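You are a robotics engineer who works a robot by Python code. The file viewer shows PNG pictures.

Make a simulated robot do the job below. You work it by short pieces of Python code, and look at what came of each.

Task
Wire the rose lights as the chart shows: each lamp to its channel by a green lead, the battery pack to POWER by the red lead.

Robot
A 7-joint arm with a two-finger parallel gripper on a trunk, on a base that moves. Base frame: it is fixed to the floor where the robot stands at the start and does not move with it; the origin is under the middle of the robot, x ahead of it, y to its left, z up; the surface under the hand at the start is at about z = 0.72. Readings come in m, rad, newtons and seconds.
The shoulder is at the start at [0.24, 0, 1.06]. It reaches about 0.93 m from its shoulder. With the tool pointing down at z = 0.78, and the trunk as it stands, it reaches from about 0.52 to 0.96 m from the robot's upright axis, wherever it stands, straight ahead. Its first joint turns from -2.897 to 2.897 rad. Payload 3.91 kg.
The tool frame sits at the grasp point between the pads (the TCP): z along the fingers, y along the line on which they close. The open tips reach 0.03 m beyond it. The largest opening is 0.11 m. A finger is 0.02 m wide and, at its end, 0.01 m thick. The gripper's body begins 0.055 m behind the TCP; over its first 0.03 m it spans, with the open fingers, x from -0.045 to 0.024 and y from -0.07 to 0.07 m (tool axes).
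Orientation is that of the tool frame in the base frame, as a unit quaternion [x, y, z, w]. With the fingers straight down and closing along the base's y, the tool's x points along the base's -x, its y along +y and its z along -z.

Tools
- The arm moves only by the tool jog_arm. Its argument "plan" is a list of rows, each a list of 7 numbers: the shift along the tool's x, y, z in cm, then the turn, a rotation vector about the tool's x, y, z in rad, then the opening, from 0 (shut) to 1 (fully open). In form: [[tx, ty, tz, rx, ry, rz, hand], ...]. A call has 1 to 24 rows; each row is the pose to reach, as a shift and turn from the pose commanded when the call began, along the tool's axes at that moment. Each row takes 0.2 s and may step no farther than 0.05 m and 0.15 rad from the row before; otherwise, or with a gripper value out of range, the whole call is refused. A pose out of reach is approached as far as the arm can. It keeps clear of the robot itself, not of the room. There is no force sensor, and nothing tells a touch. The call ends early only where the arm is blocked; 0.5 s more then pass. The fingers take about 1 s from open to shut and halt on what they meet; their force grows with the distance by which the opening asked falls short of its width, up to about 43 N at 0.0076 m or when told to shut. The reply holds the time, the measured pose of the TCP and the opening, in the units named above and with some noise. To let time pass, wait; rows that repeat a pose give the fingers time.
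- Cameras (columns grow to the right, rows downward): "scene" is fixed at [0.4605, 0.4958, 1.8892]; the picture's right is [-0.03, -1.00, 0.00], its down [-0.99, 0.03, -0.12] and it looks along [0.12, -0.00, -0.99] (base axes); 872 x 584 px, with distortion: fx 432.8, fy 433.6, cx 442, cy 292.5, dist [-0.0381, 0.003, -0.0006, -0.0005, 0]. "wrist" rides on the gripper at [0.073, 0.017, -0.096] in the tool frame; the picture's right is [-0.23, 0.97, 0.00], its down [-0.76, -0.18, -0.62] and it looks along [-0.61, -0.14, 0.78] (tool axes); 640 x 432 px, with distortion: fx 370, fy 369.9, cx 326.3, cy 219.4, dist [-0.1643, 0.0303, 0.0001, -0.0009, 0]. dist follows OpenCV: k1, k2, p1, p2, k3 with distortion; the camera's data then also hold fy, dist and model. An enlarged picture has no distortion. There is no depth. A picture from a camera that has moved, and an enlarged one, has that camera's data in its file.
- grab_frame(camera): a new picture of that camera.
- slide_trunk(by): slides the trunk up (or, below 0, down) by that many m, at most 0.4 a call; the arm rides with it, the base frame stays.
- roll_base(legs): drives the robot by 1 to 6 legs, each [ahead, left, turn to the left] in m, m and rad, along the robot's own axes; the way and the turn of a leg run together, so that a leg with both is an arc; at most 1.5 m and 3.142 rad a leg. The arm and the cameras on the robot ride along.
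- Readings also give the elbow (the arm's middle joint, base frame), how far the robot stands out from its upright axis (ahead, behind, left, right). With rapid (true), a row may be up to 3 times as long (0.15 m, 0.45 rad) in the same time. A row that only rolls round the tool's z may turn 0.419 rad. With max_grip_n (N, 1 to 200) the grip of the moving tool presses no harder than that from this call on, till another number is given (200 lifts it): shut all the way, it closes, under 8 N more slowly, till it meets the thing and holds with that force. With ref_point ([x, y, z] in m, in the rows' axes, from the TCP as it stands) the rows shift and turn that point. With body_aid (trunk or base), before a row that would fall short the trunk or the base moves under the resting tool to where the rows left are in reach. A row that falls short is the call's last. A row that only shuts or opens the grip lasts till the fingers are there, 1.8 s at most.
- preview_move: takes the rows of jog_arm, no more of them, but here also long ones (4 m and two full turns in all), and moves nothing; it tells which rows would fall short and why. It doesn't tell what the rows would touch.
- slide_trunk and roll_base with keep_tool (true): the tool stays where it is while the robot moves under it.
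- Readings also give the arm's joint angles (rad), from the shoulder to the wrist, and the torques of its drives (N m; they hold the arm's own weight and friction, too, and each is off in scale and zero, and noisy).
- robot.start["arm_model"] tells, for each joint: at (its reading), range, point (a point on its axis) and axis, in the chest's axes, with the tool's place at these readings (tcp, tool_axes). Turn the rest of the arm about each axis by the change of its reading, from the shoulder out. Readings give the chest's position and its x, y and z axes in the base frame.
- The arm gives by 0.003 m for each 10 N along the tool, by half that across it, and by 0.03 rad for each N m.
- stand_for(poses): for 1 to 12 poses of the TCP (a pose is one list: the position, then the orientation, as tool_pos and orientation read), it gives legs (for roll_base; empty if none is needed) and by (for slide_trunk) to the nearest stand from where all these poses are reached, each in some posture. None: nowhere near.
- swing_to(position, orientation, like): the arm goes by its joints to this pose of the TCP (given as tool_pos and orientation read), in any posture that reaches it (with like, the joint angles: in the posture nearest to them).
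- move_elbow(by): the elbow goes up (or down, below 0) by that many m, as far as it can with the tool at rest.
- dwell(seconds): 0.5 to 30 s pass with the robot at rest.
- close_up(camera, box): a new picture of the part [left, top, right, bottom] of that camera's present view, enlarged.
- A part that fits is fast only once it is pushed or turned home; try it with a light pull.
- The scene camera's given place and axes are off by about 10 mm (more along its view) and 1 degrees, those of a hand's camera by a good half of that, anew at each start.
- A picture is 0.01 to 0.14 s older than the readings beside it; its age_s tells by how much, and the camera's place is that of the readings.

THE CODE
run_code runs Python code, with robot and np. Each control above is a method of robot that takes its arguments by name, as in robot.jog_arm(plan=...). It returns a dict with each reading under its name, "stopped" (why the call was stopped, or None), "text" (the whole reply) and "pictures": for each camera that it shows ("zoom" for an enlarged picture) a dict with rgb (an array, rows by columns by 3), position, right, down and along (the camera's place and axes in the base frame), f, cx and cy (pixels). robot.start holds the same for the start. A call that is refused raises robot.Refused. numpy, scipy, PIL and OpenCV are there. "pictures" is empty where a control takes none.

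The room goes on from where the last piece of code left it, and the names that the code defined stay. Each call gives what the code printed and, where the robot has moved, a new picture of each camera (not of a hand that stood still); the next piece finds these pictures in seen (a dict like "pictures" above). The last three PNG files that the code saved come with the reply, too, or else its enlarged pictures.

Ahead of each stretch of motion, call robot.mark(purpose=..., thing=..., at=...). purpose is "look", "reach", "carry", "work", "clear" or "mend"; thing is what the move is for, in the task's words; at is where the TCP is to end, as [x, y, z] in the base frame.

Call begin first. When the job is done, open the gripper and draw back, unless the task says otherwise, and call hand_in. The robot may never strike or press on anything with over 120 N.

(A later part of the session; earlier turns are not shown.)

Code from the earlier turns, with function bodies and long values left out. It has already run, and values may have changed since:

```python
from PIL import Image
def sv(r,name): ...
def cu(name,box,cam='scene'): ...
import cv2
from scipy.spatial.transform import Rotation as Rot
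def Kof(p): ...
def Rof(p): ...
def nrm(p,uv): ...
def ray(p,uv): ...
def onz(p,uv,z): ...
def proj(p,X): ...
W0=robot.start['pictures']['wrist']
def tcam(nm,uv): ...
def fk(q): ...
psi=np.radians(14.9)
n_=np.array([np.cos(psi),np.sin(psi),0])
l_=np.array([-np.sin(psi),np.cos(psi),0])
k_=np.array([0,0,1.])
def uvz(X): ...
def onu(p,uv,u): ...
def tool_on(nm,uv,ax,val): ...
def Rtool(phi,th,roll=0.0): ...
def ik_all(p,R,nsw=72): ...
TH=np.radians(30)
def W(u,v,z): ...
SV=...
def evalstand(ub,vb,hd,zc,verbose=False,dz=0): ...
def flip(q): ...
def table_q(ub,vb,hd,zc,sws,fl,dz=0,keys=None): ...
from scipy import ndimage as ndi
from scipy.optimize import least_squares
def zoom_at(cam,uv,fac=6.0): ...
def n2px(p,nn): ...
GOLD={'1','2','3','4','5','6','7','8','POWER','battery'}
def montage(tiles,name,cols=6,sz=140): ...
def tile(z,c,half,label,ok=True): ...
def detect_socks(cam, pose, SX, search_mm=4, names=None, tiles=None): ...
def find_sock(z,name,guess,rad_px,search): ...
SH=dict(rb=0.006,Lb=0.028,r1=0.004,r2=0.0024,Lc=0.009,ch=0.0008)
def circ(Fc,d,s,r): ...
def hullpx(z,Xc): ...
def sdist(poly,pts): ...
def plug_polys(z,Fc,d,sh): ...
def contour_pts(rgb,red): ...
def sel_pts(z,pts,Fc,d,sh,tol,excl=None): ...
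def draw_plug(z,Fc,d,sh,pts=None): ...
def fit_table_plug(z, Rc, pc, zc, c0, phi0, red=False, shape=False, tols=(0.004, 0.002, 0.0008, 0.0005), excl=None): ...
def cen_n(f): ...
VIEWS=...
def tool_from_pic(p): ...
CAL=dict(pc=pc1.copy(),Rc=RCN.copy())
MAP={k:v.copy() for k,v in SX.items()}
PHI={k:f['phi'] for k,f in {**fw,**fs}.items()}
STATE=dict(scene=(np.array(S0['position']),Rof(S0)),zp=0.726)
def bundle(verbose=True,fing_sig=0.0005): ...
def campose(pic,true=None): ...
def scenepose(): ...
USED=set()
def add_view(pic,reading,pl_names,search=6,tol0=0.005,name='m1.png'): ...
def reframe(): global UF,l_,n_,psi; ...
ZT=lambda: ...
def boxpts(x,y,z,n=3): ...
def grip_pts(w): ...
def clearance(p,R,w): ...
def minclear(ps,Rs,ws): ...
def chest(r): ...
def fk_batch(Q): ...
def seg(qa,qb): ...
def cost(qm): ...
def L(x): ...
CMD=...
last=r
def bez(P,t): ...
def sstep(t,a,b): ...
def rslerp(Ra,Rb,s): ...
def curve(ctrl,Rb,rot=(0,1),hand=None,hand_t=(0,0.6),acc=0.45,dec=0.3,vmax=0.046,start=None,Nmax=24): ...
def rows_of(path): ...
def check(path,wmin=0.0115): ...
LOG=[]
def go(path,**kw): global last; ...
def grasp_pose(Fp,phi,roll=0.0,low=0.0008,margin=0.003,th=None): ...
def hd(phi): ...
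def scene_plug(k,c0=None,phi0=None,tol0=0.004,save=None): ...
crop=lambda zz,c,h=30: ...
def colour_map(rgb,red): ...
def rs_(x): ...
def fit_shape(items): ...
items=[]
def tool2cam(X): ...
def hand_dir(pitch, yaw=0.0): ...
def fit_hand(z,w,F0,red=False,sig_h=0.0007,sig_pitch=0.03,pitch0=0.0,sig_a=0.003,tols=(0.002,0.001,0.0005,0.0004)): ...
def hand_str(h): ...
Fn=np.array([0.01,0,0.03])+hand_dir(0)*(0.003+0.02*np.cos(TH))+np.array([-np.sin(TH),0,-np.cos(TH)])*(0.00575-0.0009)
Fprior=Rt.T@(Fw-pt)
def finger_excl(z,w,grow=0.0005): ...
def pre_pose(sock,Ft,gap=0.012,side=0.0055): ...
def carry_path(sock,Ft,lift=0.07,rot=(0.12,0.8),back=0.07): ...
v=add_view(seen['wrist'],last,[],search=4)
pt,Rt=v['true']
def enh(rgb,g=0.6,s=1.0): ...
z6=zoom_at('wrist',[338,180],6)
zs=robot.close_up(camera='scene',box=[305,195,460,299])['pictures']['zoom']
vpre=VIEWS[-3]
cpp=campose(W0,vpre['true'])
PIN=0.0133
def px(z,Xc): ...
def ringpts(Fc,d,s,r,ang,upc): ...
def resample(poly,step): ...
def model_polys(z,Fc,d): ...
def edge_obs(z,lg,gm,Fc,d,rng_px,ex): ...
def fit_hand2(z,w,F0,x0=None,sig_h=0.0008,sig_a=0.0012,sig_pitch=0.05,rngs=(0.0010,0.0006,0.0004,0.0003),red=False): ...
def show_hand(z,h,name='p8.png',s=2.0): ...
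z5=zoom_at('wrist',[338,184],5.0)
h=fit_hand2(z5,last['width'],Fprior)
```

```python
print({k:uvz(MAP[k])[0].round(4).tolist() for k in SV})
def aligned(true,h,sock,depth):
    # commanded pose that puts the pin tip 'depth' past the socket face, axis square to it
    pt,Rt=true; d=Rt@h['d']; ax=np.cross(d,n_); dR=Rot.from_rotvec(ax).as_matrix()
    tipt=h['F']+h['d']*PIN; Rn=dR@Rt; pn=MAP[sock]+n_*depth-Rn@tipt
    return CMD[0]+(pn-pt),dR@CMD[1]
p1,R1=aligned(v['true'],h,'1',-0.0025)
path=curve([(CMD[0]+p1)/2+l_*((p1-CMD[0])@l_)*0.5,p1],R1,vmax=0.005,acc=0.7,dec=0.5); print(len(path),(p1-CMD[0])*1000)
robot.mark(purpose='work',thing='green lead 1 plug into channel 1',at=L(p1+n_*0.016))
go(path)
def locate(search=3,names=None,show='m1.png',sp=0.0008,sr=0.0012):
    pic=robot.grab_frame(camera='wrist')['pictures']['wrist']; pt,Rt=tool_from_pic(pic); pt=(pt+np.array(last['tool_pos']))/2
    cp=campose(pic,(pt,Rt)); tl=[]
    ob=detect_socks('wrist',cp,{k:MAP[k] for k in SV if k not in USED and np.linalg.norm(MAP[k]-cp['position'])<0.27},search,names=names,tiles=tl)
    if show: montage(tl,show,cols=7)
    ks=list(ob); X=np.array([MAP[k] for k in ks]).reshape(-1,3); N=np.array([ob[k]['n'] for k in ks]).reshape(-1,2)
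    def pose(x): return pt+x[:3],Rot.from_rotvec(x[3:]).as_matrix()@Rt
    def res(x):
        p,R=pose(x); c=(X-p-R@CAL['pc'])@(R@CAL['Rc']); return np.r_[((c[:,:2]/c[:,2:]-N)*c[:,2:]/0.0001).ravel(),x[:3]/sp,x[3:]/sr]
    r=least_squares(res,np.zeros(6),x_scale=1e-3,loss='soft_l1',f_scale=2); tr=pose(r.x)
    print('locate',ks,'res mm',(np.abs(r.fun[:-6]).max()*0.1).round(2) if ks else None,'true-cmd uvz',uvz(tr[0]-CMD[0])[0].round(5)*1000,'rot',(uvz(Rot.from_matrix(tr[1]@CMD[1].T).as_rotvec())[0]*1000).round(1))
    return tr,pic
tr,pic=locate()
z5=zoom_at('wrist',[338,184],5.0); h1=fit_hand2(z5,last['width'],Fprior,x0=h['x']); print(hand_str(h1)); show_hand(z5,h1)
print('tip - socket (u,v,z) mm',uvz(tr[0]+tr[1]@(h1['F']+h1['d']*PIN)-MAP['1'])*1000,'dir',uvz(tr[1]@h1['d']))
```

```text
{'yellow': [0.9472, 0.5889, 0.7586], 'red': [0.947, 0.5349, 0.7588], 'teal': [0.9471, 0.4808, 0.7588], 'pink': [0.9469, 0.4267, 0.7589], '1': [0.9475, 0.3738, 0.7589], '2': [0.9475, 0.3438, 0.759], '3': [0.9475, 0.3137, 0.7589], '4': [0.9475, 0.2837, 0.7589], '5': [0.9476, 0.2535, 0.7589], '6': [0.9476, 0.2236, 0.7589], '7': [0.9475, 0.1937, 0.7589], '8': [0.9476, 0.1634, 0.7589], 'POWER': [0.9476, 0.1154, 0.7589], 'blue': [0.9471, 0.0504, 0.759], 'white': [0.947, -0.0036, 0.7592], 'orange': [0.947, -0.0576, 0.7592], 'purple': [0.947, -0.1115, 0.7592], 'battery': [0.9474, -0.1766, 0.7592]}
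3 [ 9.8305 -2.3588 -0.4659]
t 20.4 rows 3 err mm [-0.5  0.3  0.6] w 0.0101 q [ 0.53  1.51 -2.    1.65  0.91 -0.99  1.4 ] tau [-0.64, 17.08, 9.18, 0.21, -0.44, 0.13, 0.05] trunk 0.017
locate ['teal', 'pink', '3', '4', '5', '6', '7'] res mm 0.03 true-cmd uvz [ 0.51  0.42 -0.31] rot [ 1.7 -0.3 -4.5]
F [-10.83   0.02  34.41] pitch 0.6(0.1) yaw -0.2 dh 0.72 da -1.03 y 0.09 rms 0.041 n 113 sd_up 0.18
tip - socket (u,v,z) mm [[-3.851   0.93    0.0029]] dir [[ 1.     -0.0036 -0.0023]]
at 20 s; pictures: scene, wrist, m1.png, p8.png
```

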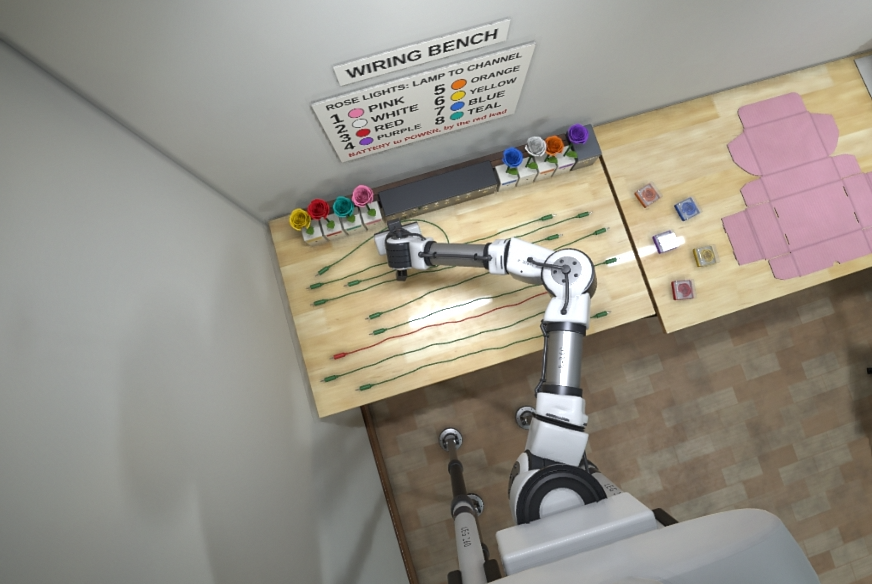

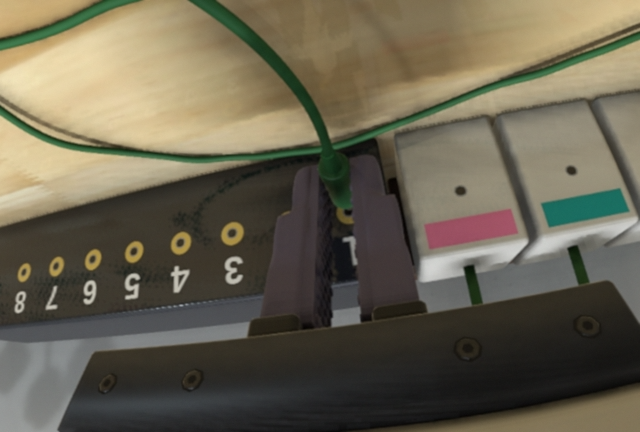

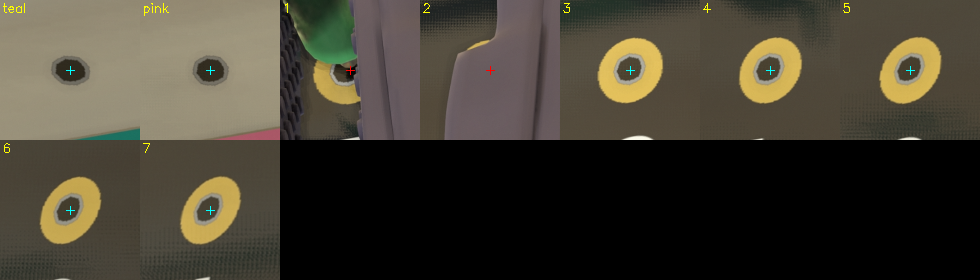

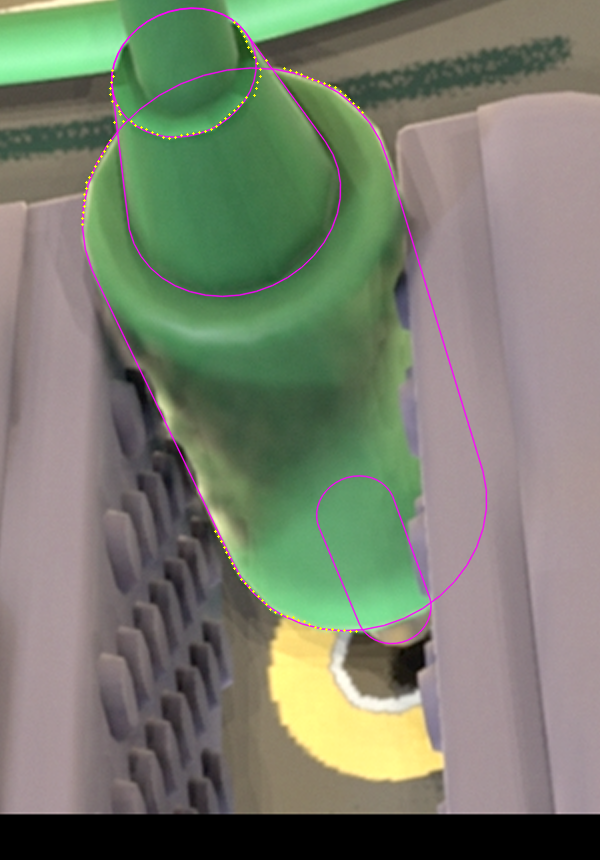

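```python
def tiperr(tr,h,sock): return (uvz(tr[0]+tr[1]@(h['F']+h['d']*PIN)-MAP[sock])[0]*1000).round(2)
print(tiperr(tr,h,'1'))
path=[(*aligned(tr,h,'1',dep),0.0) for dep in (-0.0015,0.002,0.006,0.010,0.013,0.0148,0.0148)]
robot.mark(purpose='work',thing='green lead 1 plug into channel 1',at=L(path[-1][0]))
go(path)
tr,pic=locate()
z5=zoom_at('wrist',[338,184],5.0); h1=fit_hand2(z5,last['width'],h['F'],x0=h['x'],sig_a=0.0005); print(hand_str(h1)); show_hand(z5,h1)
print(tiperr(tr,h,'1'),tiperr(tr,h1,'1'))
```

```text
[-2.96  0.78 -0.42]
t 21.9 rows 7 err mm [-2.7 -0.6  1. ] w 0.0101 q [ 0.51  1.52 -2.    1.6   0.96 -0.96  1.35] tau [-0.62, 19.1, 10.26, -2.21, -1.67, 0.83, 0.07] trunk 0.017
locate ['teal', 'pink', '3', '4', '5', '6', '7'] res mm 0.04 true-cmd uvz [-2.59  0.02 -0.17] rot [ 1.3  8.  -1.5]
F [-11.06  -0.03  34.49] pitch 1.6(0.1) yaw -0.2 dh -0.03 da -0.66 y 0.05 rms 0.037 n 116 sd_up 0.15
[11.49 -0.29 -0.19] [10.84 -0.2   0.51]
at 22 s; pictures: scene, wrist, m1.png, p8.png
```

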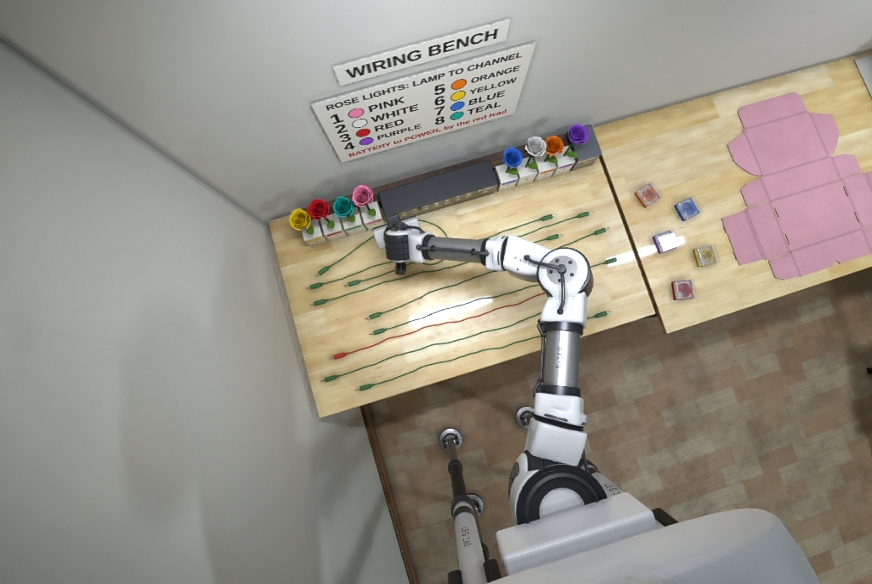

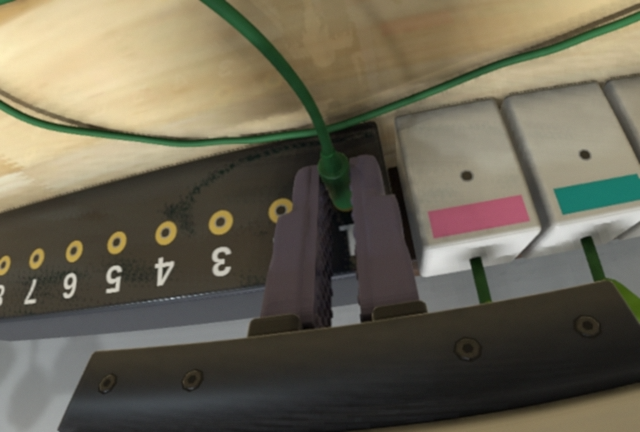

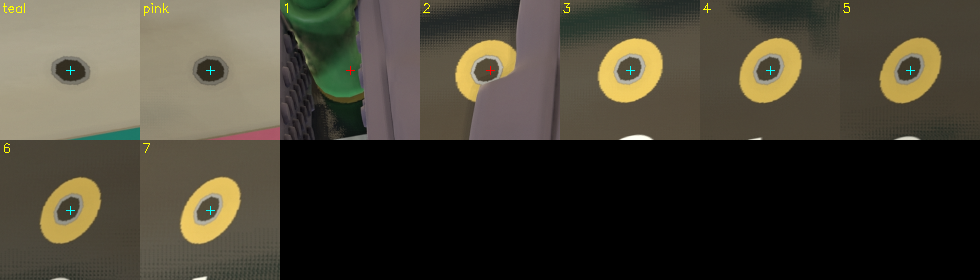

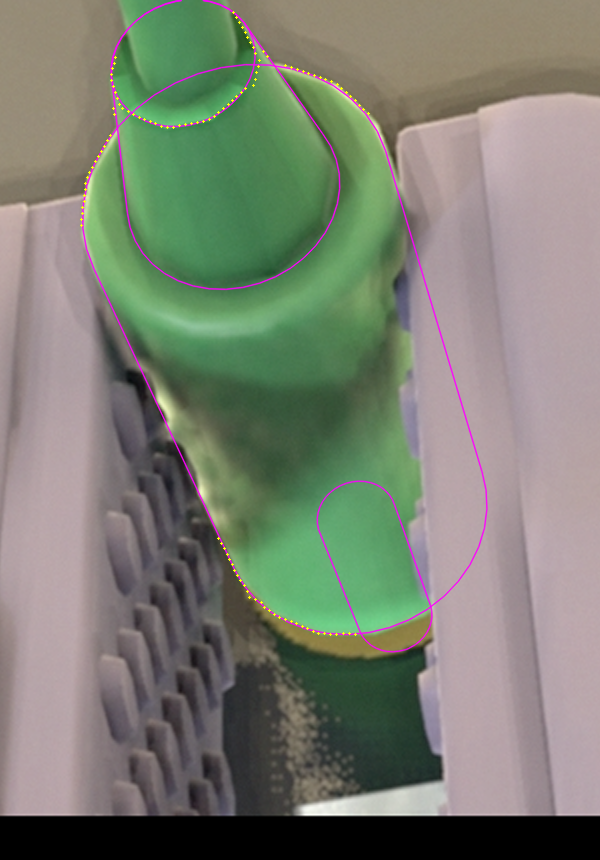

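```python
def jac_tip(r,tipt=np.array([-0.02,0,0.04])):
    cp_,cR_=chest(r); p,R,pts,axs=fk(np.array(r['joint angles'])); X=p+R@tipt
    return (cR_@np.cross(axs,X-pts).T)
def force(r,r0):
    J=jac_tip(r); dt=np.array(r['joint torques'])-np.array(r0['joint torques']); wt=np.array([1,1,1,1,3,3,3.])
    F=np.linalg.lstsq(J.T*wt[:,None],dt*wt,rcond=None)[0]; return uvz(F)[0].round(1)
rfree=LOG[-2][2]; print(force(last,rfree))
```

```text
[ 8.7  1.5 -1.7]
at 22 s; pictures: none, as the robot has not moved
```

```python
def rot_about(p,R,pivot,rv):
    dR=Rot.from_rotvec(rv).as_matrix(); return pivot+dR@(p-pivot),dR@R
piv=CMD[0]+CMD[1]@h['F']
path=[]
for s in (0.5,1.0,1.0):
    p,R=rot_about(CMD[0],CMD[1],piv,-l_*0.006*s); path.append((p+n_*0.004*s,R,0.0))
go(path); print(force(last,rfree))
tr,pic=locate(search=4)
z5=zoom_at('wrist',[338,184],5.0); h1=fit_hand2(z5,last['width'],h['F'],x0=h1['x'],sig_a=0.0005); print(hand_str(h1)); show_hand(z5,h1)
print(tiperr(tr,h,'1'),tiperr(tr,h1,'1'))
```

```text
t 22.6 rows 3 err mm [-5.7 -1.4  0.5] w 0.0101 q [ 0.51  1.52 -2.    1.58  0.97 -0.96  1.34] tau [-0.69, 20.28, 11.73, -3.84, -2.32, 1.2, -0.03] trunk 0.017
[13.3  2.3 -1.8]
locate ['teal', 'pink', '3', '4', '5', '6', '7'] res mm 0.04 true-cmd uvz [-4.54  0.09  0.11] rot [ 0.3 17.3 -2. ]
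F [-10.99   0.09  34.06] pitch 1.9(0.1) yaw -0.1 dh 0.21 da -0.94 y 0.12 rms 0.040 n 119 sd_up 0.17
[13.3  -0.26 -0.21] [12.37 -0.02  0.91]
at 23 s; pictures: scene, wrist, m1.png, p8.png
```

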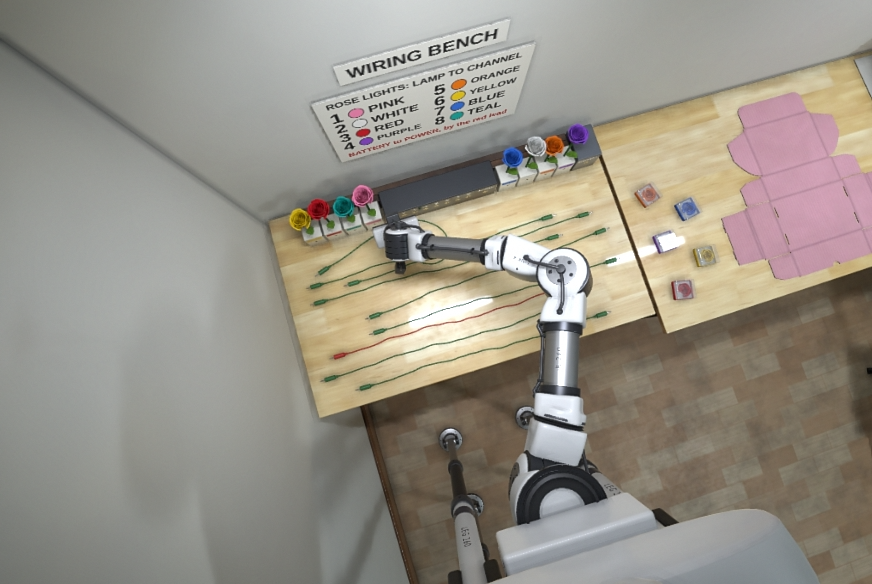

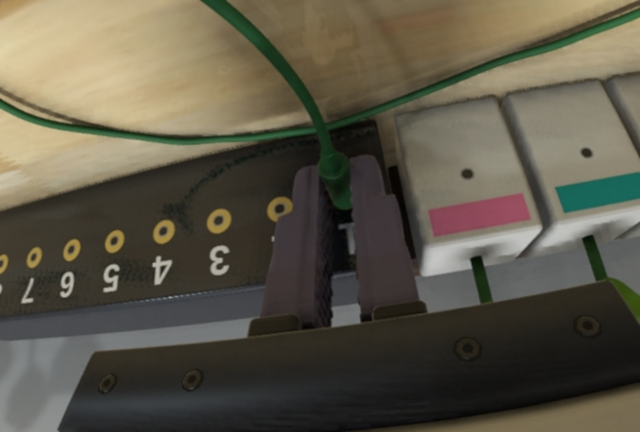

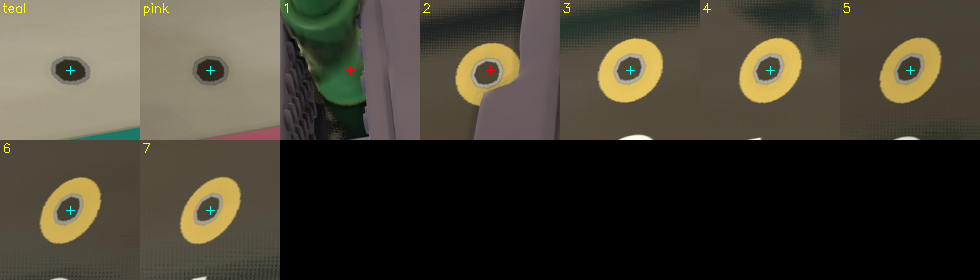

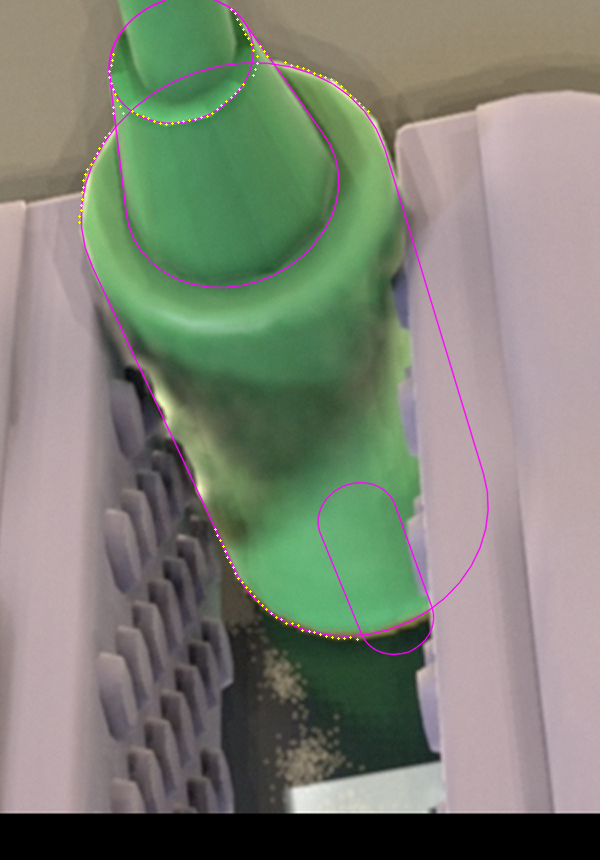

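```python
pull=(tr[0]-n_*0.0022,tr[1].copy(),0.0)
mid=((CMD[0]+pull[0])/2,rslerp(CMD[1],pull[1],np.array([0.5]))[0],0.0)
robot.mark(purpose='work',thing='green lead 1 plug in channel 1: light pull',at=L(pull[0]))
go([mid,pull]); print(force(last,rfree))
tr2,pic=locate(search=4)
z5=zoom_at('wrist',[338,184],5.0); h2=fit_hand2(z5,last['width'],h['F'],x0=h1['x'],sig_a=0.0005); print(hand_str(h2)); show_hand(z5,h2)
print(tiperr(tr2,h,'1'),tiperr(tr2,h2,'1'))
```

```text
t 23.2 rows 2 err mm [0.7 0.4 0.2] w 0.0101 q [ 0.51  1.52 -2.    1.59  0.96 -0.97  1.35] tau [-0.3, 16.0, 8.04, 1.17, -0.1, 0.07, 0.06] trunk 0.017
[-1.6 -0.2 -1.3]
locate ['teal', 'pink', '3', '4', '5', '6', '7'] res mm 0.03 true-cmd uvz [ 2.11  0.06 -0.11] rot [-0.3 -3.4 -1.7]
F [-11.04   0.08  34.06] pitch 2.0(0.1) yaw -0.1 dh 0.21 da -0.89 y 0.13 rms 0.046 n 118 sd_up 0.17
[13.3  -0.28 -0.19] [12.42 -0.04  0.97]
at 23 s; pictures: scene, wrist, m1.png, p8.png
```

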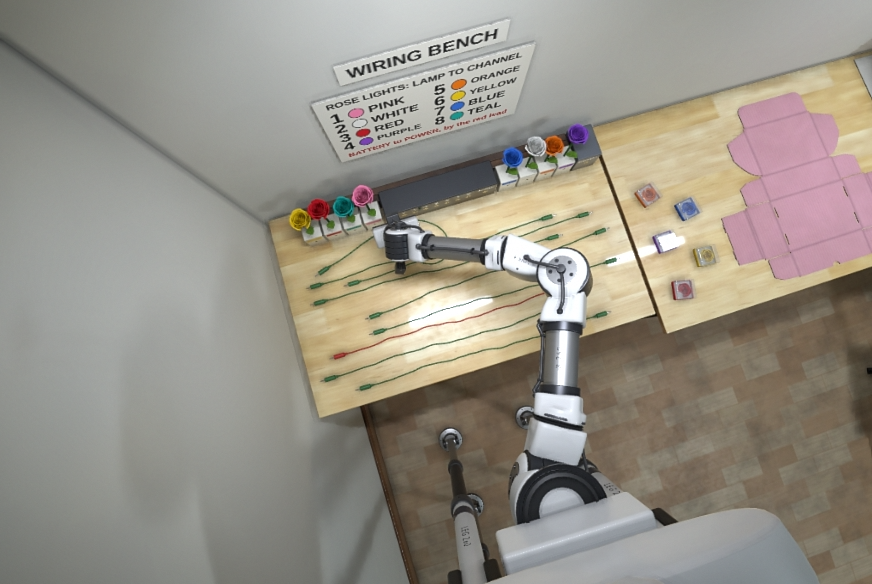

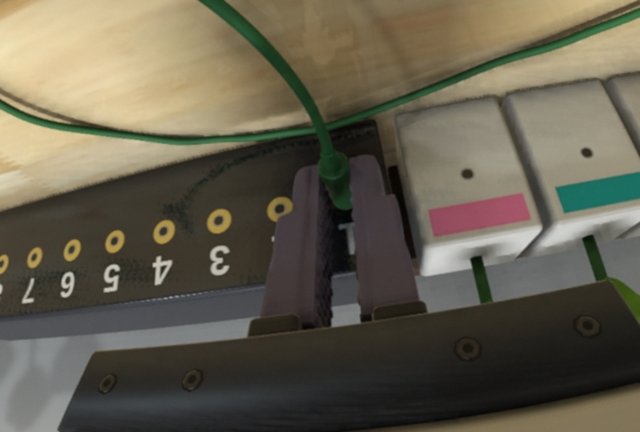

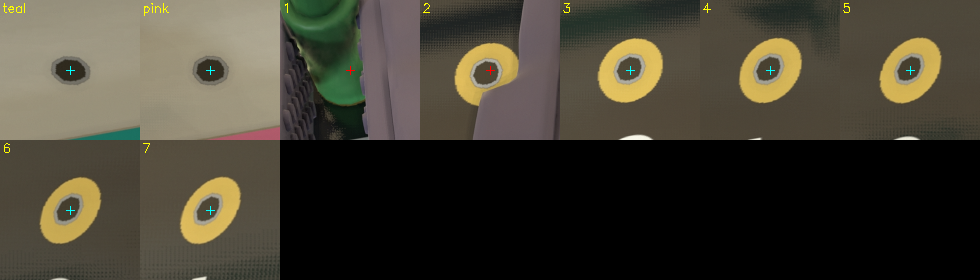

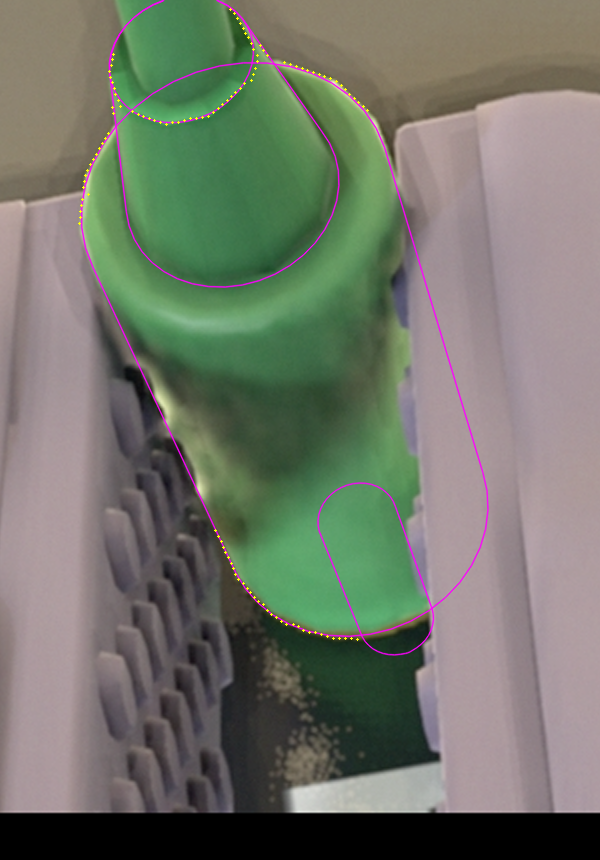

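```python
USED.discard('R1'); USED.add('1'); DONE={'R1':'1'}
def blobs(z,pose,red=False):
    m=(colour_map(z['rgb'],red)>(0 if red else 8)).astype(np.uint8); d=ray(dict(pose,f=z['f'],fy=z['f'],cx=z['cx'],cy=z['cy'],dist=np.zeros(5)),[[m.shape[1]/2,m.shape[0]/2]])[0]
    dist=(pose['position'][2]-STATE['zp'])/-d[2]*(d@Rof(pose)[:,2]); rp=z['f']/dist*0.0042; k=int(2*rp)|1
    op=cv2.morphologyEx(m,cv2.MORPH_OPEN,cv2.getStructuringElement(cv2.MORPH_ELLIPSE,(k,k))); lab,nl=ndi.label(op); out=[]
    zp_=dict(pose,f=z['f'],fy=z['f'],cx=z['cx'],cy=z['cy'],dist=np.zeros(5))
    for i in range(1,nl+1):
        y,x=np.nonzero(lab==i); X=onz(zp_,np.c_[x,y][::max(1,len(x)//500)],STATE['zp']); c=X.mean(0); w,V=np.linalg.eigh(np.cov(X[:,:2].T))
        if 0.005<np.sqrt(w[1])<0.012 and np.sqrt(w[0])<0.0045: out.append((c,np.arctan2(V[1,1],V[0,1])))
    return out
def find_plug(k,c0=None,fac=4.0,save='p8.png',update=True):
    sp=scenepose(); c0=MAP[k] if c0 is None else c0; red=k[1]=='7'
    z=zoom_at('scene',proj(sp,c0)[0],fac); B=blobs(z,sp,red)
    if not B: print(k,'not seen'); Image.fromarray(np.asarray(z['rgb'])).save(save); return None
    c,a=min(B,key=lambda b:np.linalg.norm(b[0]-c0)); z=zoom_at('scene',proj(sp,c)[0],6)
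    cm=colour_map(z['rgb'],red); cands=[]
    for ph in (a,a+np.pi):
        f=fit_table_plug(z,Rof(sp),sp['position'],STATE['zp'],c,ph,red=red,tols=(0.003,0.0015,0.0008,0.0005))
        if f is None: continue
        s=px(z,np.array([f['Fc']-f['d']*t for t in (0.030,0.033,0.036)]+[f['Fc']+f['d']*t for t in (0.003,0.006,0.009)])); g=ndi.map_coordinates(cm,[s[:,1],s[:,0]],order=1)
        cands.append((g[:3].mean()-g[3:].mean(),f))
    f=max(cands,key=lambda x:x[0])[1]; c=f['F']-hd(f['phi'])*SH['Lb']/2; ph=(f['phi']-psi+np.pi)%(2*np.pi)-np.pi
    print(k,'uv',uvz(c)[0][:2],'heading',round(np.degrees(ph),1),'rms',round(f['rms'],3),'moved mm',round(np.linalg.norm(c-MAP[k])*1000,1))
    if update: MAP[k]=c; PHI[k]=ph+psi
    if save: Image.fromarray(draw_plug(z,f['Fc'],f['d'],SH)).save(save)
    return f
CAL0=dict(CAL)
f=find_plug('L1',onz(scenepose(),[323,270],STATE['zp'])[0]); 
for k in ('L2','L3','L4','R2','R3'): find_plug(k,save=None)
```

```text
L1 uv [0.873  0.5988] heading 108.1 rms 0.114 moved mm 31.5
L2 uv [0.8387 0.6293] heading 89.8 rms 0.11 moved mm 0.1
L3 uv [0.8159 0.5289] heading 89.9 rms 0.123 moved mm 0.1
L4 uv [0.7922 0.6308] heading 88.9 rms 0.127 moved mm 0.4
R2 uv [ 0.8381 -0.0337] heading -90.5 rms 0.253 moved mm 0.2
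R3 uv [ 0.8162 -0.1339] heading -90.3 rms 0.156 moved mm 0.4
at 23 s; pictures: p8.png
```

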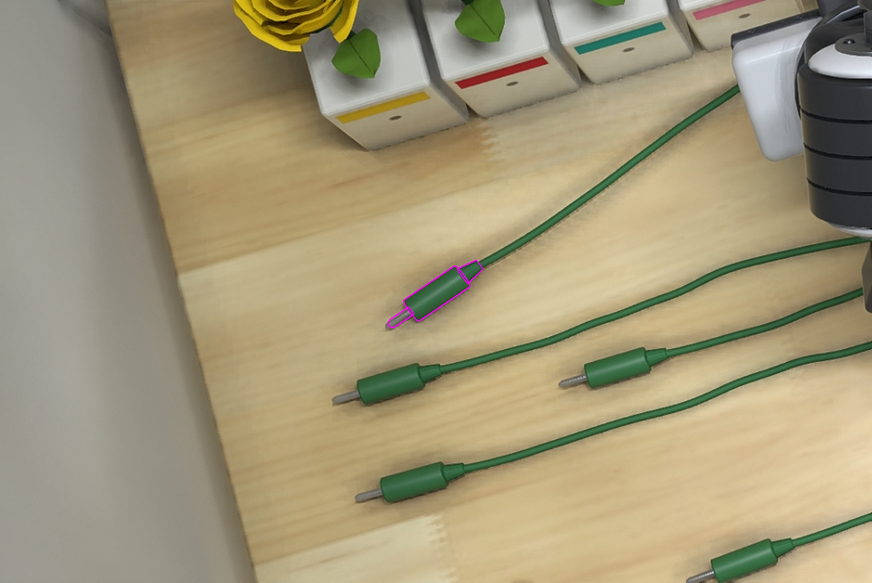

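```python
OPEN=0.020/0.11
def grasp_for(k,phig=None,low=0.0009,roll=0.0):
    phig=PHI[k] if phig is None else phig
    C=MAP[k]+hd(PHI[k])*(SH['Lb']/2-0.018); return grasp_pose(C+hd(phig)*0.018,phig,roll=roll,low=low)
def leave_rows():
    p,R,_=CMD; z=R[:,2]
    return [(p.copy(),R.copy(),OPEN),(p-z*0.007,R.copy(),OPEN),(p-z*0.024,R.copy(),OPEN)]
def reach_path(k,phig=None,opening=0.020,hover=0.018,lift=0.05,rot=(0.1,0.85),um=None,roll=0.0):
    pg,Rg=grasp_for(k,phig,roll=roll); pre=pg+k_*hover; rows=leave_rows(); s=rows[-1]; a=uvz(s[0])[0]; b=uvz(pre)[0]
    um=UF-0.115 if um is None else um
    ctrl=[s[0]-s[1][:,2]*0.045,W(min(um,a[0]+0.4*(b[0]-a[0])),a[1]+0.2*(b[1]-a[1]),a[2]+lift*0.7),W(min(um,b[0]),b[1]-0.12*(b[1]-a[1]),b[2]+lift*1.5),pre+k_*lift*0.8,pre]
    return rows+curve(ctrl,Rg,rot=rot,hand=opening/0.11,hand_t=(0.2,0.7),start=s,acc=0.7)
path=reach_path('L1',psi+np.radians(95),opening=0.024); print(len(path),check(path[2:])); print(uvz([x[0] for x in path]).round(3).tolist())
print(clearance(*grasp_for('L1',psi+np.radians(95)),0.024))
print(robot.preview_move(plan=rows_of(path))['text'])
def go_reach(path,k,what):
    robot.mark(purpose='reach',thing=what,at=L(path[-1][0])); return go(path)
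```

```text
18 {'f_table': np.float64(18.9), 'b_table': np.float64(65.2), 'f_face': np.float64(17.1), 'b_face': np.float64(10.5), 'wall': np.float64(92.7), 'left': np.float64(93.1)}
[[0.918, 0.373, 0.784], [0.915, 0.373, 0.79], [0.907, 0.373, 0.805], [0.89, 0.381, 0.824], [0.878, 0.394, 0.831], [0.869, 0.41, 0.835], [0.862, 0.426, 0.836], [0.857, 0.443, 0.837], [0.854, 0.46, 0.836], [0.852, 0.477, 0.835], [0.851, 0.495, 0.833], [0.851, 0.512, 0.83], [0.853, 0.529, 0.826], [0.856, 0.546, 0.82], [0.86, 0.562, 0.812], [0.866, 0.575, 0.801], [0.873, 0.585, 0.782], [0.875, 0.587, 0.77]]
{'f_table': np.float64(0.0009000000000000119), 'b_table': np.float64(0.047162794416288345), 'f_face': np.float64(0.04310787731682675), 'b_face': np.float64(0.01005065800994509), 'wall': np.float64(0.09274052523689758), 'left': np.float64(0.0931334052226438)}
every row is in reach
at 23 s; pictures: scene, wrist
```

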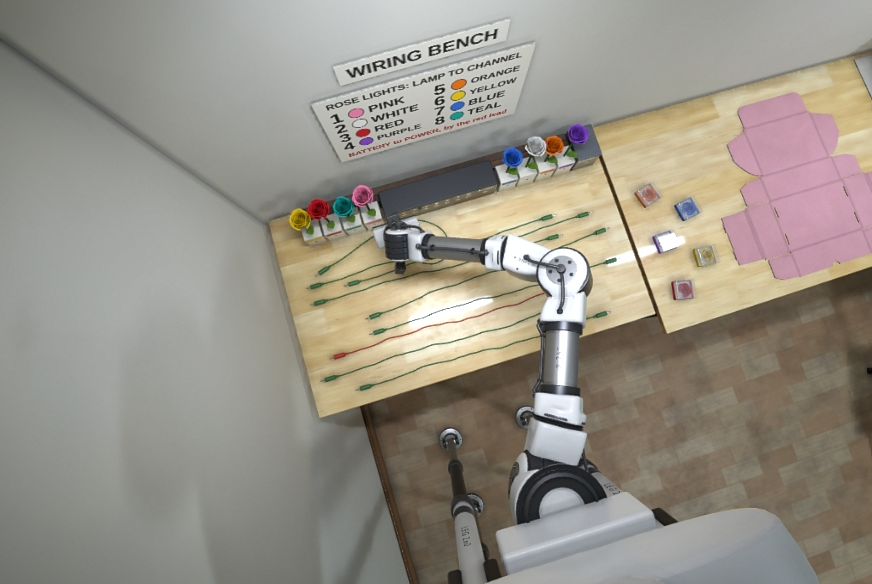

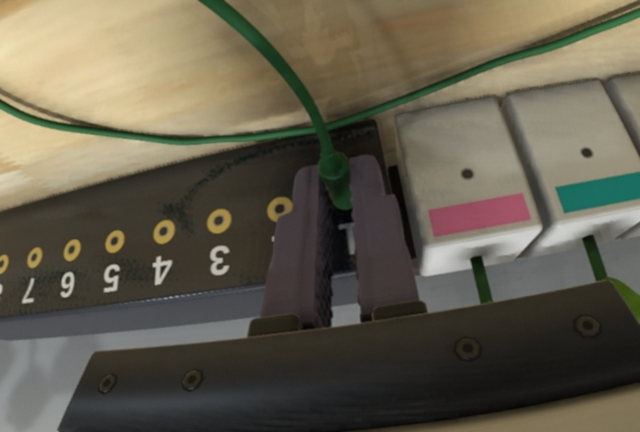

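```python
def go_reach(path,what):
    robot.mark(purpose='clear',thing='plug just seated',at=L(path[0][0])); go(path[:1])
    robot.mark(purpose='reach',thing=what,at=L(path[-1][0])); return go(path[1:])
go_reach(path,'green lead 1, left plug')
def look_plug(k,save='p8.png'):
    pic=robot.grab_frame(camera='wrist')['pictures']['wrist']; pt,Rt=tool_from_pic(pic); pt=(pt+np.array(last['tool_pos'])+2*CMD[0])/4
    cp=campose(pic,(pt,Rt)); z=zoom_at('wrist',proj(cp,MAP[k])[0],3.5); red=k[1]=='7'
    f=fit_table_plug(z,Rof(cp),cp['position'],STATE['zp'],MAP[k],PHI[k],red=red)
    if f is None: Image.fromarray(np.asarray(z['rgb'])).save(save); print('no fit'); return None
    dF=f['F']-MAP[k]-hd(PHI[k])*SH['Lb']/2; a=hd(PHI[k])
    print(k,'wrist vs scene: along %.1f side %.1f mm, yaw %.1f deg, rms %.3f'%(dF@a*1e3,dF@np.cross(k_,a)*1e3,np.degrees(f['phi']-PHI[k]),f['rms']))
    z2=dict(z,rgb=enh(z['rgb'],0.8,1.3)); im=draw_plug(z2,f['Fc'],f['d'],SH); cv2.polylines(im,[(model_polys(z,f['Fc'],f['d'])[2]*16).astype(np.int32)],True,(255,0,255),1,cv2.LINE_AA,4)
    Image.fromarray(im).save(save); f['dF']=dF; return f
f=look_plug('L1')
```

```text
t 24.2 rows 1 err mm [ 0.6  0.7 -0.2] w 0.0199 q [ 0.51  1.52 -1.99  1.59  0.97 -0.97  1.35] tau [0.04, 18.05, 9.11, 0.18, -0.35, 0.0, 0.09] trunk 0.017
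t 28.0 rows 17 err mm [-0.6  0.1 -0.2] w 0.0239 q [ 0.17  1.33 -1.78  1.11  1.86 -0.9  -0.89] tau [0.29, 20.14, 8.04, 1.26, 0.27, 0.38, 0.1] trunk 0.017
L1 wrist vs scene: along 0.2 side 0.0 mm, yaw 0.2 deg, rms 0.076
at 28 s; pictures: scene, wrist, p8.png
```

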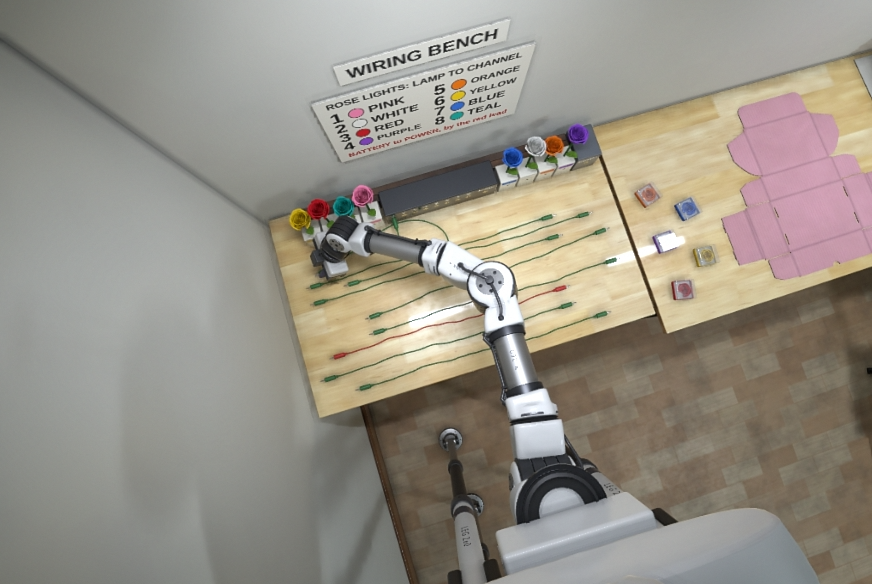

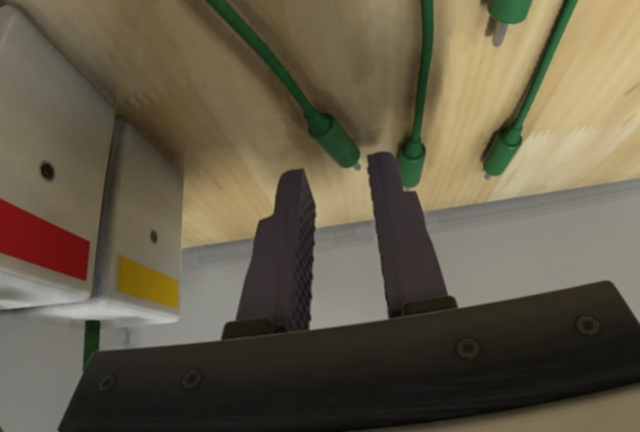

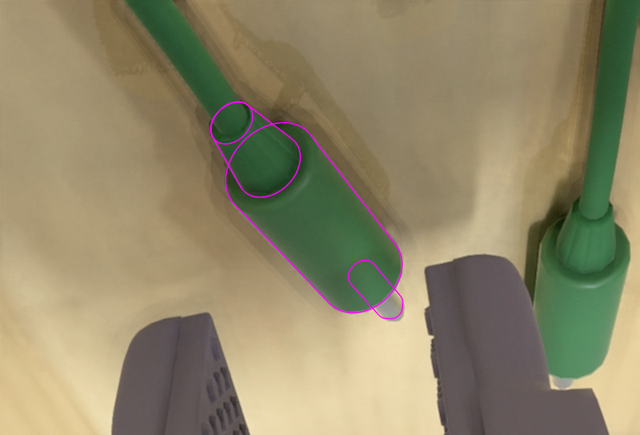

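```python
def descend_grip(k,what,phig=None,dF=None,roll=0.0):
    pg,Rg=grasp_for(k,phig,roll=roll)
    if dF is not None: pg=pg+dF
    h0=CMD[2]; p0=CMD[0].copy(); R0=CMD[1].copy()
    ss=np.array([0.4,0.8,1.0]); path=[(p0+(pg-p0)*s,R,h0) for s,R in zip(ss,rslerp(R0,Rg,np.minimum(1,ss*1.25)))]+[(pg,Rg,0.0)]
    robot.mark(purpose='reach',thing=what,at=L(pg)); r=go(path); return r
def overview(name='ov.png',box=(265,115,665,383)):
    z=robot.close_up(camera='scene',box=list(box))['pictures']['zoom']; Image.fromarray(np.asarray(z['rgb'])).save(name)
descend_grip('L1','green lead 1, left plug',psi+np.radians(95))
overview(box=(290,180,500,320))
z5=zoom_at('wrist',[338,184],5.0); h=fit_hand2(z5,last['width'],Fn,sig_a=0.001,rngs=(0.0015,0.001,0.0006,0.0004,0.0003)); print(hand_str(h)); show_hand(z5,h);
```

```text
t 29.7 rows 4 err mm [-0.1  1.6 -0.7] w 0.01 q [ 0.15  1.3  -1.79  1.07  1.87 -0.89 -0.93] tau [0.13, 19.95, 7.92, 1.27, 0.28, 0.31, 0.08] trunk 0.017
F [-10.26  -0.16  35.64] pitch 1.3(0.2) yaw 0.0 dh -0.02 da 0.05 y -0.17 rms 0.051 n 123 sd_up 0.17
at 30 s; pictures: scene, wrist, ov.png, p8.png
```

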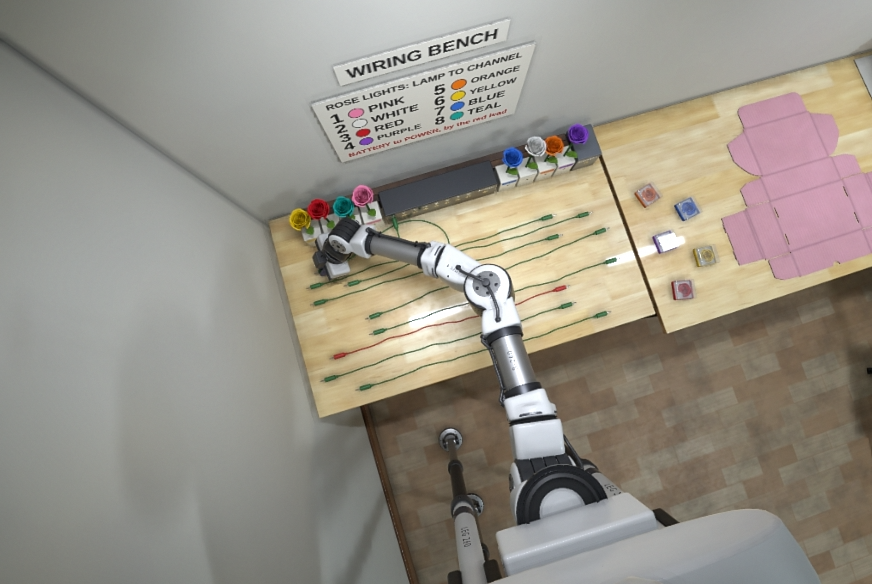

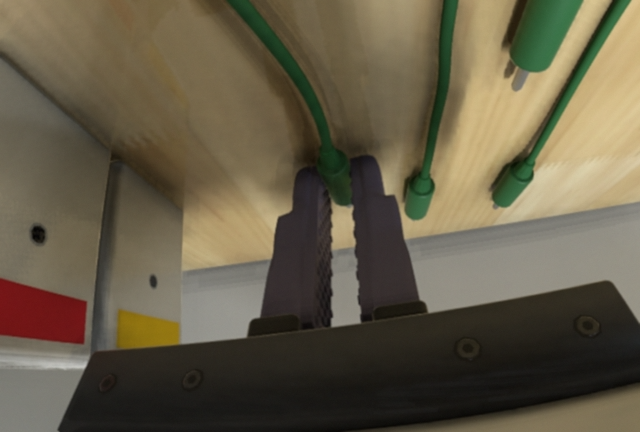

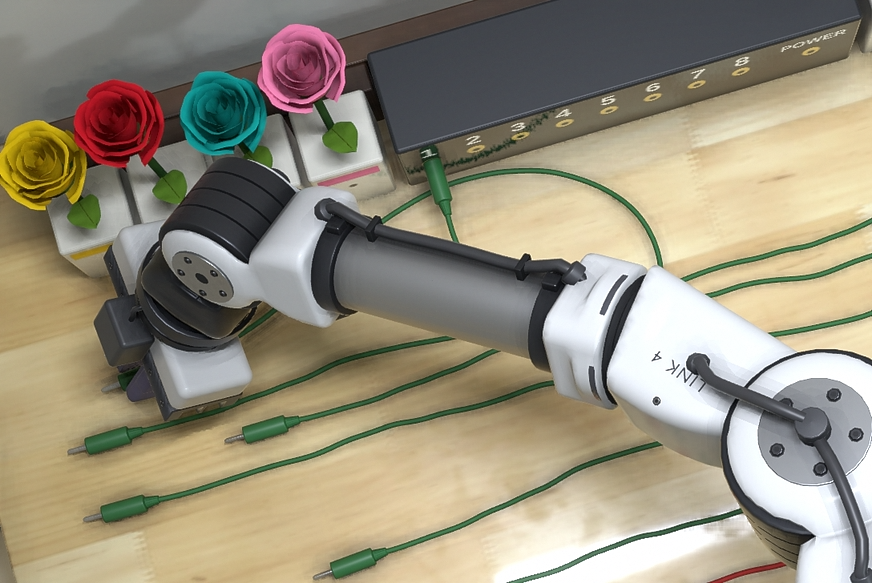

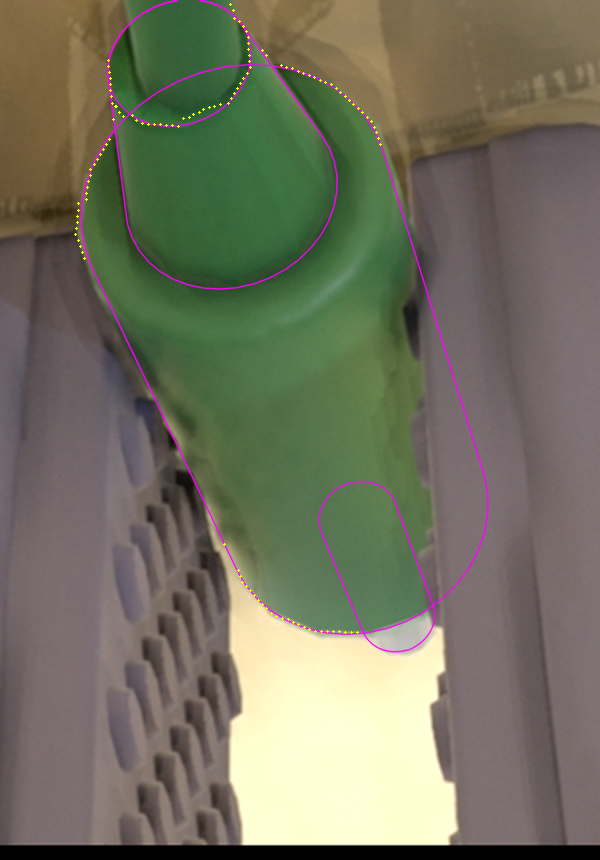

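```python
def pre_pose(sock,h,gap=0.007,side=0.003):
    R=Rtool(psi,TH); d=R@h['d']; R=Rot.from_rotvec(np.cross(d,n_)).as_matrix()@R
    return MAP[sock]-n_*gap+l_*side-R@(h['F']+h['d']*PIN),R
def carry_path(sock,h,lift=0.055,rot=(0.08,0.8),back=0.065,um=None,vmax=0.046):
    p1,R1=pre_pose(sock,h); a=uvz(CMD[0])[0]; b=uvz(p1)[0]; um=min(a[0],UF-0.12) if um is None else um
    ctrl=[CMD[0]+k_*lift*0.8,W(um,a[1]+0.1*(b[1]-a[1]),a[2]+lift*1.3),W(min(b[0]-back,um+0.04),b[1]-0.1*(b[1]-a[1]),b[2]+lift*0.7),p1-n_*back*0.6+k_*0.008,p1]
    return curve(ctrl,R1,rot=rot,dec=0.22,vmax=vmax)
def hole_xyz(sock): return MAP[sock]-(n_*0.00055 if sock in GOLD else 0)
def find_target(z,cp,sock,h,w,search=0.0025):
    im=ndi.gaussian_filter(np.asarray(z['rgb']).astype(float),(1.2,1.2,0)); s=(im[...,0]-im[...,2]) if sock in GOLD else im.mean(2)
    gy,gx=np.gradient(s); a=np.linspace(0,2*np.pi,60,endpoint=False); X0=hole_xyz(sock); Rc=Rof(cp); c0=(X0-cp['position'])@Rc; C=px(z,c0[None])[0]; sc=z['f']/c0[2]
    Qs=[];Ns=[]
    for rr in ((0.00245,) if sock in GOLD else (0.00245,0.00195)):
        Q=px(z,(X0+rr*(np.outer(np.cos(a),l_)+np.outer(np.sin(a),k_))-cp['position'])@Rc); Tn=np.roll(Q,-1,0)-np.roll(Q,1,0); N=np.c_[Tn[:,1],-Tn[:,0]]; N/=np.linalg.norm(N,axis=1,keepdims=True)
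        if ((Q-C)*N).sum()<0: N=-N
        Qs.append(Q);Ns.append(N)
    Q=np.vstack(Qs);N=np.vstack(Ns); occ=np.zeros(s.shape,np.uint8)
    pin=hullpx(z,np.vstack([circ(h['Fc'],h['dc'],0,0.0019),circ(h['Fc'],h['dc'],PIN,0.0016)]))
    for pl in finger_excl(z,w,0.0002)[1]+[model_polys(z,h['Fc'],h['dc'])[0],pin]: cv2.fillConvexPoly(occ,pl.astype(np.int32),1)
    occ=cv2.dilate(occ,np.ones((5,5),np.uint8))
    def score(off):
        P=Q[None]+off[:,None]; co=[P[...,1].ravel(),P[...,0].ravel()]
        g=(ndi.map_coordinates(gx,co,order=1).reshape(P.shape[:2])*N[:,0]+ndi.map_coordinates(gy,co,order=1).reshape(P.shape[:2])*N[:,1])
        vis=1-ndi.map_coordinates(occ,co,order=0).reshape(P.shape[:2]); return (np.sign(g)*np.sqrt(np.abs(g))*vis).mean(1),vis.mean(1)
    R=search*sc; g=np.arange(-R,R,1.0); off=np.array(np.meshgrid(g,g)).reshape(2,-1).T; b=off[np.argmax(score(off)[0])]
    g=np.arange(-1.5,1.6,0.25); off=b+np.array(np.meshgrid(g,g)).reshape(2,-1).T; sco,vis=score(off); j=np.argmax(sco)
    return dict(n=nrm(z,C+off[j])[0][:2],Q=Q+off[j],score=sco[j],vis=vis[j])
def locate(sock=None,h=None,z=None,search=3,sp=0.0006,sr=0.0012,quiet=False):
    pic=robot.grab_frame(camera='wrist')['pictures']['wrist']; pt,Rt=tool_from_pic(pic); pt=(pt+np.array(last['tool_pos']))/2
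    if sock is not None: pt=(pt+CMD[0]+n_*0.0005)/2
    cp=campose(pic,(pt,Rt)); cand={k:MAP[k] for k in SV if k not in USED and k!=sock and np.linalg.norm(MAP[k]-cp['position'])<0.25}
    ob=detect_socks('wrist',cp,cand,search); ks=list(ob); X=[MAP[k] for k in ks]; N=[ob[k]['n'] for k in ks]; tg=None
    if sock is not None:
        tg=find_target(z,cp,sock,h,last['width'])
        if tg['vis']>0.45 and tg['score']>0.8: ks.append(sock+'*'); X.append(hole_xyz(sock)); N.append(tg['n'])
    X=np.array(X).reshape(-1,3); N=np.array(N).reshape(-1,2)
    def pose(x): return pt+x[:3],Rot.from_rotvec(x[3:]).as_matrix()@Rt
    def res(x):
        p,R=pose(x); c=(X-p-R@CAL['pc'])@(R@CAL['Rc']); return np.r_[((c[:,:2]/c[:,2:]-N)*c[:,2:]/0.0001).ravel(),x[:3]/sp,x[3:]/sr]
    r=least_squares(res,np.zeros(6),x_scale=1e-3,loss='soft_l1',f_scale=2); tr=pose(r.x)
    if not quiet: print('locate',ks,'res mm',(np.linalg.norm(r.fun[:-6].reshape(-1,2),axis=1)*0.1).round(2) if ks else None,'true-cmd uvz',(uvz(tr[0]-CMD[0])[0]*1000).round(2),'rot',(uvz(Rot.from_matrix(tr[1]@CMD[1].T).as_rotvec())[0]*1000).round(1),'' if tg is None else 'target score %.2f vis %.2f'%(tg['score'],tg['vis']))
    return tr,tg
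def measure(sock,h0):
    z=zoom_at('wrist',[338,190],4.6); h=fit_hand2(z,last['width'],h0['F'],x0=h0['x'],sig_a=0.0005,sig_h=0.0008); print(hand_str(h))
    tr,tg=locate(sock,h,z); print('tip - socket (u,v,z) mm',tiperr(tr,h,sock),'dir',uvz(tr[1]@h['d'])[0].round(3))
    hh=dict(h,P=np.vstack([h['P'],tg['Q'][::2]])); show_hand(z,hh,s=1.8); return tr,h
path=carry_path('pink',h); print(len(path),check(path)); print(uvz([x[0] for x in path]).round(3).tolist())
robot.mark(purpose='carry',thing='green lead 1 plug to the pink lamp',at=L(path[-1][0])); go(path); rfree=last
tr,h=measure('pink',h)
```

```text
16 {'f_table': np.float64(18.8), 'b_table': np.float64(65.1), 'f_face': np.float64(23.6), 'b_face': np.float64(14.1), 'wall': np.float64(96.7), 'left': np.float64(95.5)}
[[0.872, 0.585, 0.769], [0.866, 0.579, 0.783], [0.861, 0.571, 0.792], [0.856, 0.561, 0.799], [0.852, 0.55, 0.804], [0.849, 0.539, 0.807], [0.847, 0.527, 0.809], [0.847, 0.514, 0.811], [0.847, 0.501, 0.811], [0.848, 0.488, 0.81], [0.85, 0.474, 0.809], [0.855, 0.46, 0.806], [0.862, 0.448, 0.802], [0.874, 0.436, 0.795], [0.891, 0.43, 0.788], [0.901, 0.43, 0.785]]
t 33.3 rows 16 err mm [ 0.4 -1.2 -1.5] w 0.0099 q [ 0.39  1.55 -2.02  1.61  0.97 -1.    1.49] tau [-0.7, 18.42, 8.96, 0.14, -0.53, -0.1, 0.11] trunk 0.017
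F [-10.21  -0.08  35.89] pitch 1.2(0.1) yaw 0.2 dh -0.61 da 0.09 y -0.14 rms 0.037 n 116 sd_up 0.15
locate ['red', 'teal', '2', '3', '4', 'pink*'] res mm [0.06 0.09 0.1  0.02 0.03 0.38] true-cmd uvz [ 0.33 -0.42 -1.8 ] rot [ 0.3 -0.9 -1.9] target score 1.96 vis 0.77
tip - socket (u,v,z) mm [-6.57  2.65 -2.02] dir [ 1.     0.002 -0.001]
at 33 s; pictures: scene, wrist, p8.png
```

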